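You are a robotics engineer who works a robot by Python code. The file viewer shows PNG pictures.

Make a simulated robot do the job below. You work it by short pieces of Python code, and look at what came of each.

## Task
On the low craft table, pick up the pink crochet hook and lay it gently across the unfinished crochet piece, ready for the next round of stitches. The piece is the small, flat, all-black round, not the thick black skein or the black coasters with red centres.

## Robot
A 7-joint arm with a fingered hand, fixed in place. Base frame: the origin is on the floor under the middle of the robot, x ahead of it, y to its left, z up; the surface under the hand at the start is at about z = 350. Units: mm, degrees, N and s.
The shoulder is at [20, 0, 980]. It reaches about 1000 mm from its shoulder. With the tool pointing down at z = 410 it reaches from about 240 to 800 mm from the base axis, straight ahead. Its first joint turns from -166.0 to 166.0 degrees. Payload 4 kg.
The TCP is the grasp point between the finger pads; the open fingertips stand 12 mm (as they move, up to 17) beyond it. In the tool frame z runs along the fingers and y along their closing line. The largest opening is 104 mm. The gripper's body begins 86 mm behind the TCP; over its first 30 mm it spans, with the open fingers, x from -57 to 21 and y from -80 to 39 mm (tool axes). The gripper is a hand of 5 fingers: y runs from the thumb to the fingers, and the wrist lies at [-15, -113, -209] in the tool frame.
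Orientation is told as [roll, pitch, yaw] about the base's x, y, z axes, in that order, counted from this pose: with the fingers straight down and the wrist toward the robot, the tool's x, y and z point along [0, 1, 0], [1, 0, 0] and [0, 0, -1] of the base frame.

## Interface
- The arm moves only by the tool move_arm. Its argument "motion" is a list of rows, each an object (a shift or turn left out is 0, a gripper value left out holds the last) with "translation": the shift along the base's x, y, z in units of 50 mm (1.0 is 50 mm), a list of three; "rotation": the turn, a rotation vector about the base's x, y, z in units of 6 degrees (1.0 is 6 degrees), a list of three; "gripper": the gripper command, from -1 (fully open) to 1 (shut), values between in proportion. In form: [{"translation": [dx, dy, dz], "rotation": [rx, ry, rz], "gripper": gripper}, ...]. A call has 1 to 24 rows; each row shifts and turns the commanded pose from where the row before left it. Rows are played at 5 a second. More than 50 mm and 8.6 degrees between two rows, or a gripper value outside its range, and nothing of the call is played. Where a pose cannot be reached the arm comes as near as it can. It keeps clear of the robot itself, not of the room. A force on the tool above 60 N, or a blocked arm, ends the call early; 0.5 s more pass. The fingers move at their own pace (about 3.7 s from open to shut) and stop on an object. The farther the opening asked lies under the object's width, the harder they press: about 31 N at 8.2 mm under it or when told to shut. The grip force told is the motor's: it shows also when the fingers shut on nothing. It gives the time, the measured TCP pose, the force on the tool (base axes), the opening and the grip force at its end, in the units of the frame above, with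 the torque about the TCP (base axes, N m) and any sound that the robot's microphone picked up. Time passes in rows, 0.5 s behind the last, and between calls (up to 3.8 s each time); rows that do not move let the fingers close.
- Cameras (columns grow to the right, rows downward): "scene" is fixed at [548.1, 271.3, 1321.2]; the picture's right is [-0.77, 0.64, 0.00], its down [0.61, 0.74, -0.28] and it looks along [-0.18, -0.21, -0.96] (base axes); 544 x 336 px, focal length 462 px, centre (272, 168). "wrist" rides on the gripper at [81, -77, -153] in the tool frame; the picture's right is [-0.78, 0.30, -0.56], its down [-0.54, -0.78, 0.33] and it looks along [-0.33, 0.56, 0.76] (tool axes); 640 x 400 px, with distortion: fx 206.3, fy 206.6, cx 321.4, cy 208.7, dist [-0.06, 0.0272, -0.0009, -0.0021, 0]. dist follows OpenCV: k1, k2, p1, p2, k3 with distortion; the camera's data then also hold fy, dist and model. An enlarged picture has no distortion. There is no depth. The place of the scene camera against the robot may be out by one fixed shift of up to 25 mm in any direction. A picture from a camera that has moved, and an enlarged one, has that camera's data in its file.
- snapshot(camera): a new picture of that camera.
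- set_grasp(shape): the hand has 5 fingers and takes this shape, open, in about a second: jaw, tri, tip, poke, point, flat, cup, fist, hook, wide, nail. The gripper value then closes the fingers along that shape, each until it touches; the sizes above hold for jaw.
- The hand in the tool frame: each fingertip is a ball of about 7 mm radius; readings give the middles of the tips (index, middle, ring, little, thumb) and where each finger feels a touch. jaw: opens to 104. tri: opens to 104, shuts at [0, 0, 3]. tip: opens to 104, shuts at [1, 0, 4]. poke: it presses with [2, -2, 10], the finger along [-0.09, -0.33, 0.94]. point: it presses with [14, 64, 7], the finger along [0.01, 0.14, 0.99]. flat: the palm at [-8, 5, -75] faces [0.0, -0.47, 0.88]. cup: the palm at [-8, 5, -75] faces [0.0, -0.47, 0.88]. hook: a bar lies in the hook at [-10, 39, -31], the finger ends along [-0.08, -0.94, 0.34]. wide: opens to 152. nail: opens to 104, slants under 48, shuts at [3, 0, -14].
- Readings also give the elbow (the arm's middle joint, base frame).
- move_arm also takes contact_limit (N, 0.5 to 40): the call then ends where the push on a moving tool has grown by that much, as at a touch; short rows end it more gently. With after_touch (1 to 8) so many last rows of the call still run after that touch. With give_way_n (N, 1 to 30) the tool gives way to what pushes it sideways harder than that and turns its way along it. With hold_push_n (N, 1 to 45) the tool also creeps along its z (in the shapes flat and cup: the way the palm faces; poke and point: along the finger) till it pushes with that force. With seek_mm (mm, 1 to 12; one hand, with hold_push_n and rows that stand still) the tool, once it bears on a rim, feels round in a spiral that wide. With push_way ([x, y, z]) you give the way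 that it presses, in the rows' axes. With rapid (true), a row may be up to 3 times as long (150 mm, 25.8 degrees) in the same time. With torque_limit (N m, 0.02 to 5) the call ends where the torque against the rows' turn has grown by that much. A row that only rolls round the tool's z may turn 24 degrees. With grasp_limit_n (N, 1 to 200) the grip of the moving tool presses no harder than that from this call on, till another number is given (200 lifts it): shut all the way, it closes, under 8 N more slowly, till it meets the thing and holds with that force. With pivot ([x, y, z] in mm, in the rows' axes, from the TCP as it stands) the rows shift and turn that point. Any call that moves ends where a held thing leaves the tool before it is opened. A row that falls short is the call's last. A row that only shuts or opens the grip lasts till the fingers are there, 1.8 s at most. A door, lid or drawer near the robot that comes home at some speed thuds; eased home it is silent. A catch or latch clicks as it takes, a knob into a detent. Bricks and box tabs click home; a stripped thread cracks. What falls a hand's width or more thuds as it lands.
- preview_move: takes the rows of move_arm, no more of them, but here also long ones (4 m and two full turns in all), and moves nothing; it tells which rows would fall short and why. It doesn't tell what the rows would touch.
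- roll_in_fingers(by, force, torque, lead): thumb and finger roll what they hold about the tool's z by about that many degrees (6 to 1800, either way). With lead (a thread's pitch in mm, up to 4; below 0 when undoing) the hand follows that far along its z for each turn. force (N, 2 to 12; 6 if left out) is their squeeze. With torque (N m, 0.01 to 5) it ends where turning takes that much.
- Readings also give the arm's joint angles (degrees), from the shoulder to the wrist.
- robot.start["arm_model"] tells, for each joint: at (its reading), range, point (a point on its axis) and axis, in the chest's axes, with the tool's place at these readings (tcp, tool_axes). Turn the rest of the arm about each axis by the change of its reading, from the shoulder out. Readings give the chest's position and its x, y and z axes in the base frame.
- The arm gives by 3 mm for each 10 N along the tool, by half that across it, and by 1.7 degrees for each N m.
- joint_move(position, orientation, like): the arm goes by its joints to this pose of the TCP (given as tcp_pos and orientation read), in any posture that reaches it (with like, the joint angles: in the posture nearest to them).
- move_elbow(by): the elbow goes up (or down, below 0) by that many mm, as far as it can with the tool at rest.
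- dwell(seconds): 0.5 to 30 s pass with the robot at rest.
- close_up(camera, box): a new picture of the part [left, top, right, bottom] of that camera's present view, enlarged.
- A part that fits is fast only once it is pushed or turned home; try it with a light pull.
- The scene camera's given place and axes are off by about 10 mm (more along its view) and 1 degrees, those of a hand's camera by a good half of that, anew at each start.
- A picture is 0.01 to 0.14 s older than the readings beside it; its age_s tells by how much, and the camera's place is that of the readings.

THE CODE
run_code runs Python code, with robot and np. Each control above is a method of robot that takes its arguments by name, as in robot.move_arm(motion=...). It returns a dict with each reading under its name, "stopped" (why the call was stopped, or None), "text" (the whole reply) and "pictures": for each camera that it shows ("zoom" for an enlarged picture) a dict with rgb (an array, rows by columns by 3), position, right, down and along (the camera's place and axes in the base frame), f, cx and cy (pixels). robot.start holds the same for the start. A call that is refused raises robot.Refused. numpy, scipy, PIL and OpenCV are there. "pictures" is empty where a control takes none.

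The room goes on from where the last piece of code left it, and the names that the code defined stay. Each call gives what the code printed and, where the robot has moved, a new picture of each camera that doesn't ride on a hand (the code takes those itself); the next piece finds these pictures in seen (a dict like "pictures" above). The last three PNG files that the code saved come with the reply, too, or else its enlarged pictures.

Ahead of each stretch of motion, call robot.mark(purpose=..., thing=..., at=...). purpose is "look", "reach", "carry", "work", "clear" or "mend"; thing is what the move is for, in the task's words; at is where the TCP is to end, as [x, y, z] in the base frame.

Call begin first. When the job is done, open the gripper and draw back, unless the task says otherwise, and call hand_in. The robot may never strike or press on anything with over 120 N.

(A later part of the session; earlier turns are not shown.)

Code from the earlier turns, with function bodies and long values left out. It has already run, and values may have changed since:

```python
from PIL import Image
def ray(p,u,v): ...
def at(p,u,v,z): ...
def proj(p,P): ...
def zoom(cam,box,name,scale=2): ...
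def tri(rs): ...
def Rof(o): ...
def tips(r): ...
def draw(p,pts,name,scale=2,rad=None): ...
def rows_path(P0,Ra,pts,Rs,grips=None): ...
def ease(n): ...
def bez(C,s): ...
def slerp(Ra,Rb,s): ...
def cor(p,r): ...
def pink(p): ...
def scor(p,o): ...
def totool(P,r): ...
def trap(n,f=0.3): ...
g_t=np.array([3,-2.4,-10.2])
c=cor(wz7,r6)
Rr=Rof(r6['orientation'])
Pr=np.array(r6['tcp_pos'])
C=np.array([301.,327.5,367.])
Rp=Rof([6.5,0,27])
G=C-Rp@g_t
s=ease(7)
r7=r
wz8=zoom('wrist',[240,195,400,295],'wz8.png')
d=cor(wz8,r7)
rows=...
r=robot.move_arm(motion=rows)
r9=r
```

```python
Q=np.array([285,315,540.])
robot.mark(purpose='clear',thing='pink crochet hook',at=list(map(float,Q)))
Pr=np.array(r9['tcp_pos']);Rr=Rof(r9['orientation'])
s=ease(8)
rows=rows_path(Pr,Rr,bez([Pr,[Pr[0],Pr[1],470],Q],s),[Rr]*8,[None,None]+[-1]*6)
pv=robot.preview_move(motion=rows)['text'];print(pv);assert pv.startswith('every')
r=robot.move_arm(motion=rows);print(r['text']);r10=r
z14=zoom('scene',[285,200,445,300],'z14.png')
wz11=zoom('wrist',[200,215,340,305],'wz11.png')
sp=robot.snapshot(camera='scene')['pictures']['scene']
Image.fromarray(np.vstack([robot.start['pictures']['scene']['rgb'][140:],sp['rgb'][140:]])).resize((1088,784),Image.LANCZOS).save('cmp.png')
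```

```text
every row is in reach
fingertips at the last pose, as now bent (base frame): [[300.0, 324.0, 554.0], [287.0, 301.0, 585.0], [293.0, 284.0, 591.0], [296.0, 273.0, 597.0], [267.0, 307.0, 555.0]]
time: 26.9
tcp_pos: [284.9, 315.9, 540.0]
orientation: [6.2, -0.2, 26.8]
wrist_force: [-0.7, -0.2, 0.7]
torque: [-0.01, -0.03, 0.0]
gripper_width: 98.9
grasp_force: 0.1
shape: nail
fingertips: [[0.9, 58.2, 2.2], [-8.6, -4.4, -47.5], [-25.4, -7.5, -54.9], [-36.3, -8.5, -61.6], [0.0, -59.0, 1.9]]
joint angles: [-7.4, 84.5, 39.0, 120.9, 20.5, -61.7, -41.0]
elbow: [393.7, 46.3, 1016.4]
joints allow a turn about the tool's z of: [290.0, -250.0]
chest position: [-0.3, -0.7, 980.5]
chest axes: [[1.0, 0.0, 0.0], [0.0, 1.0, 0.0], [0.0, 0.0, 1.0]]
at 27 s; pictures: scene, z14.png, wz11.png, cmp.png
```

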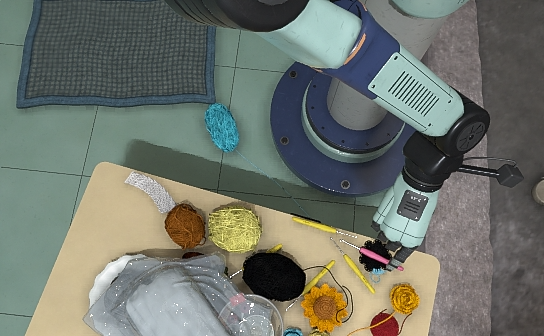

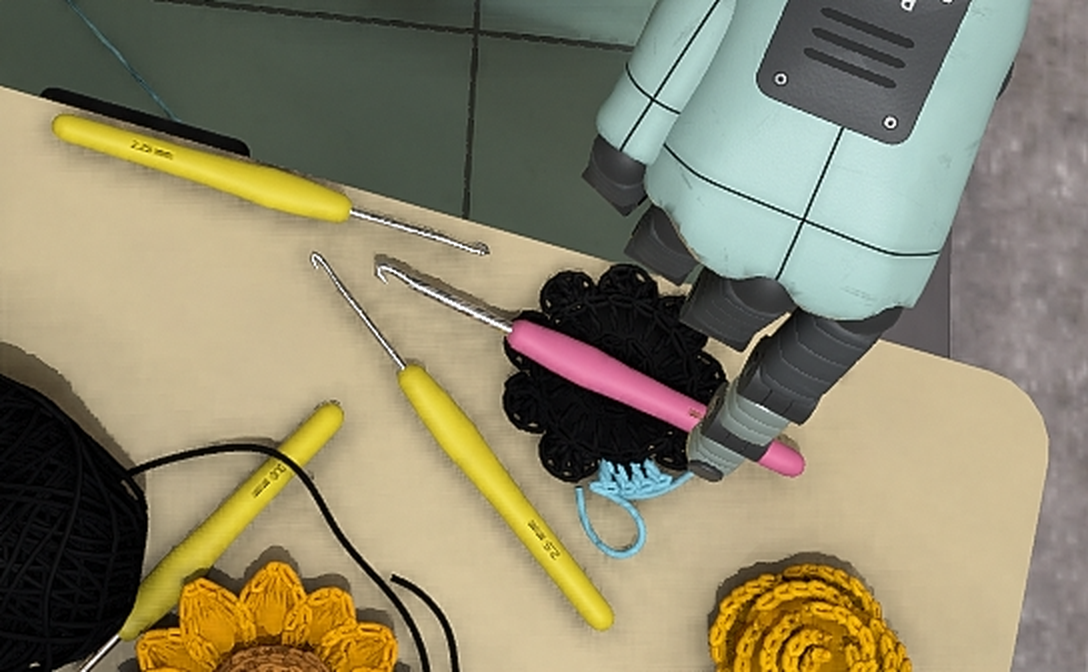

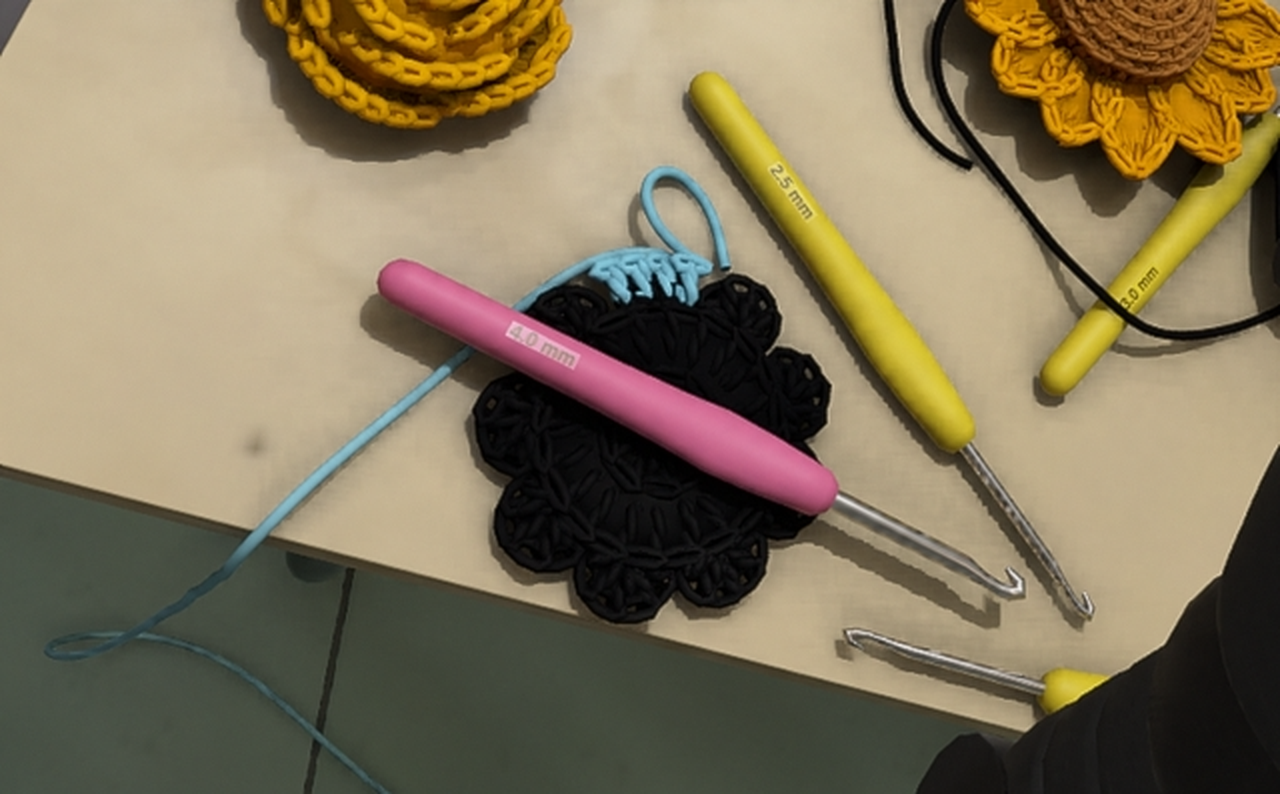

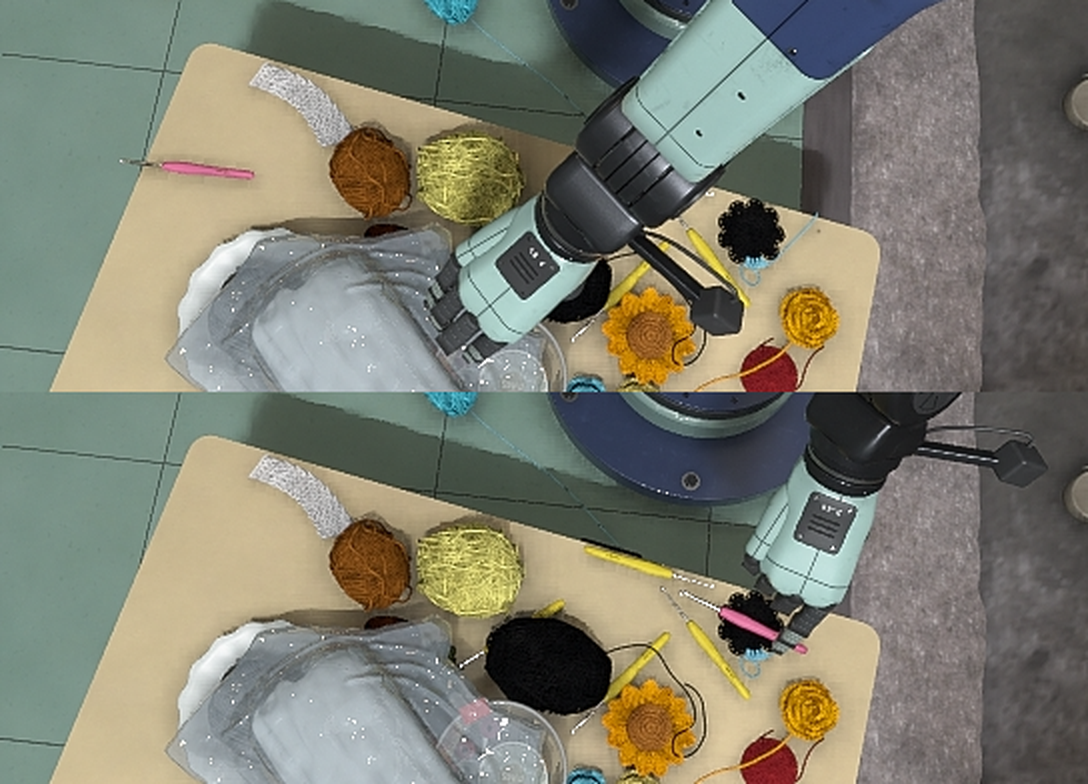

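Request:
hand_in()

```text
Handed in.
```

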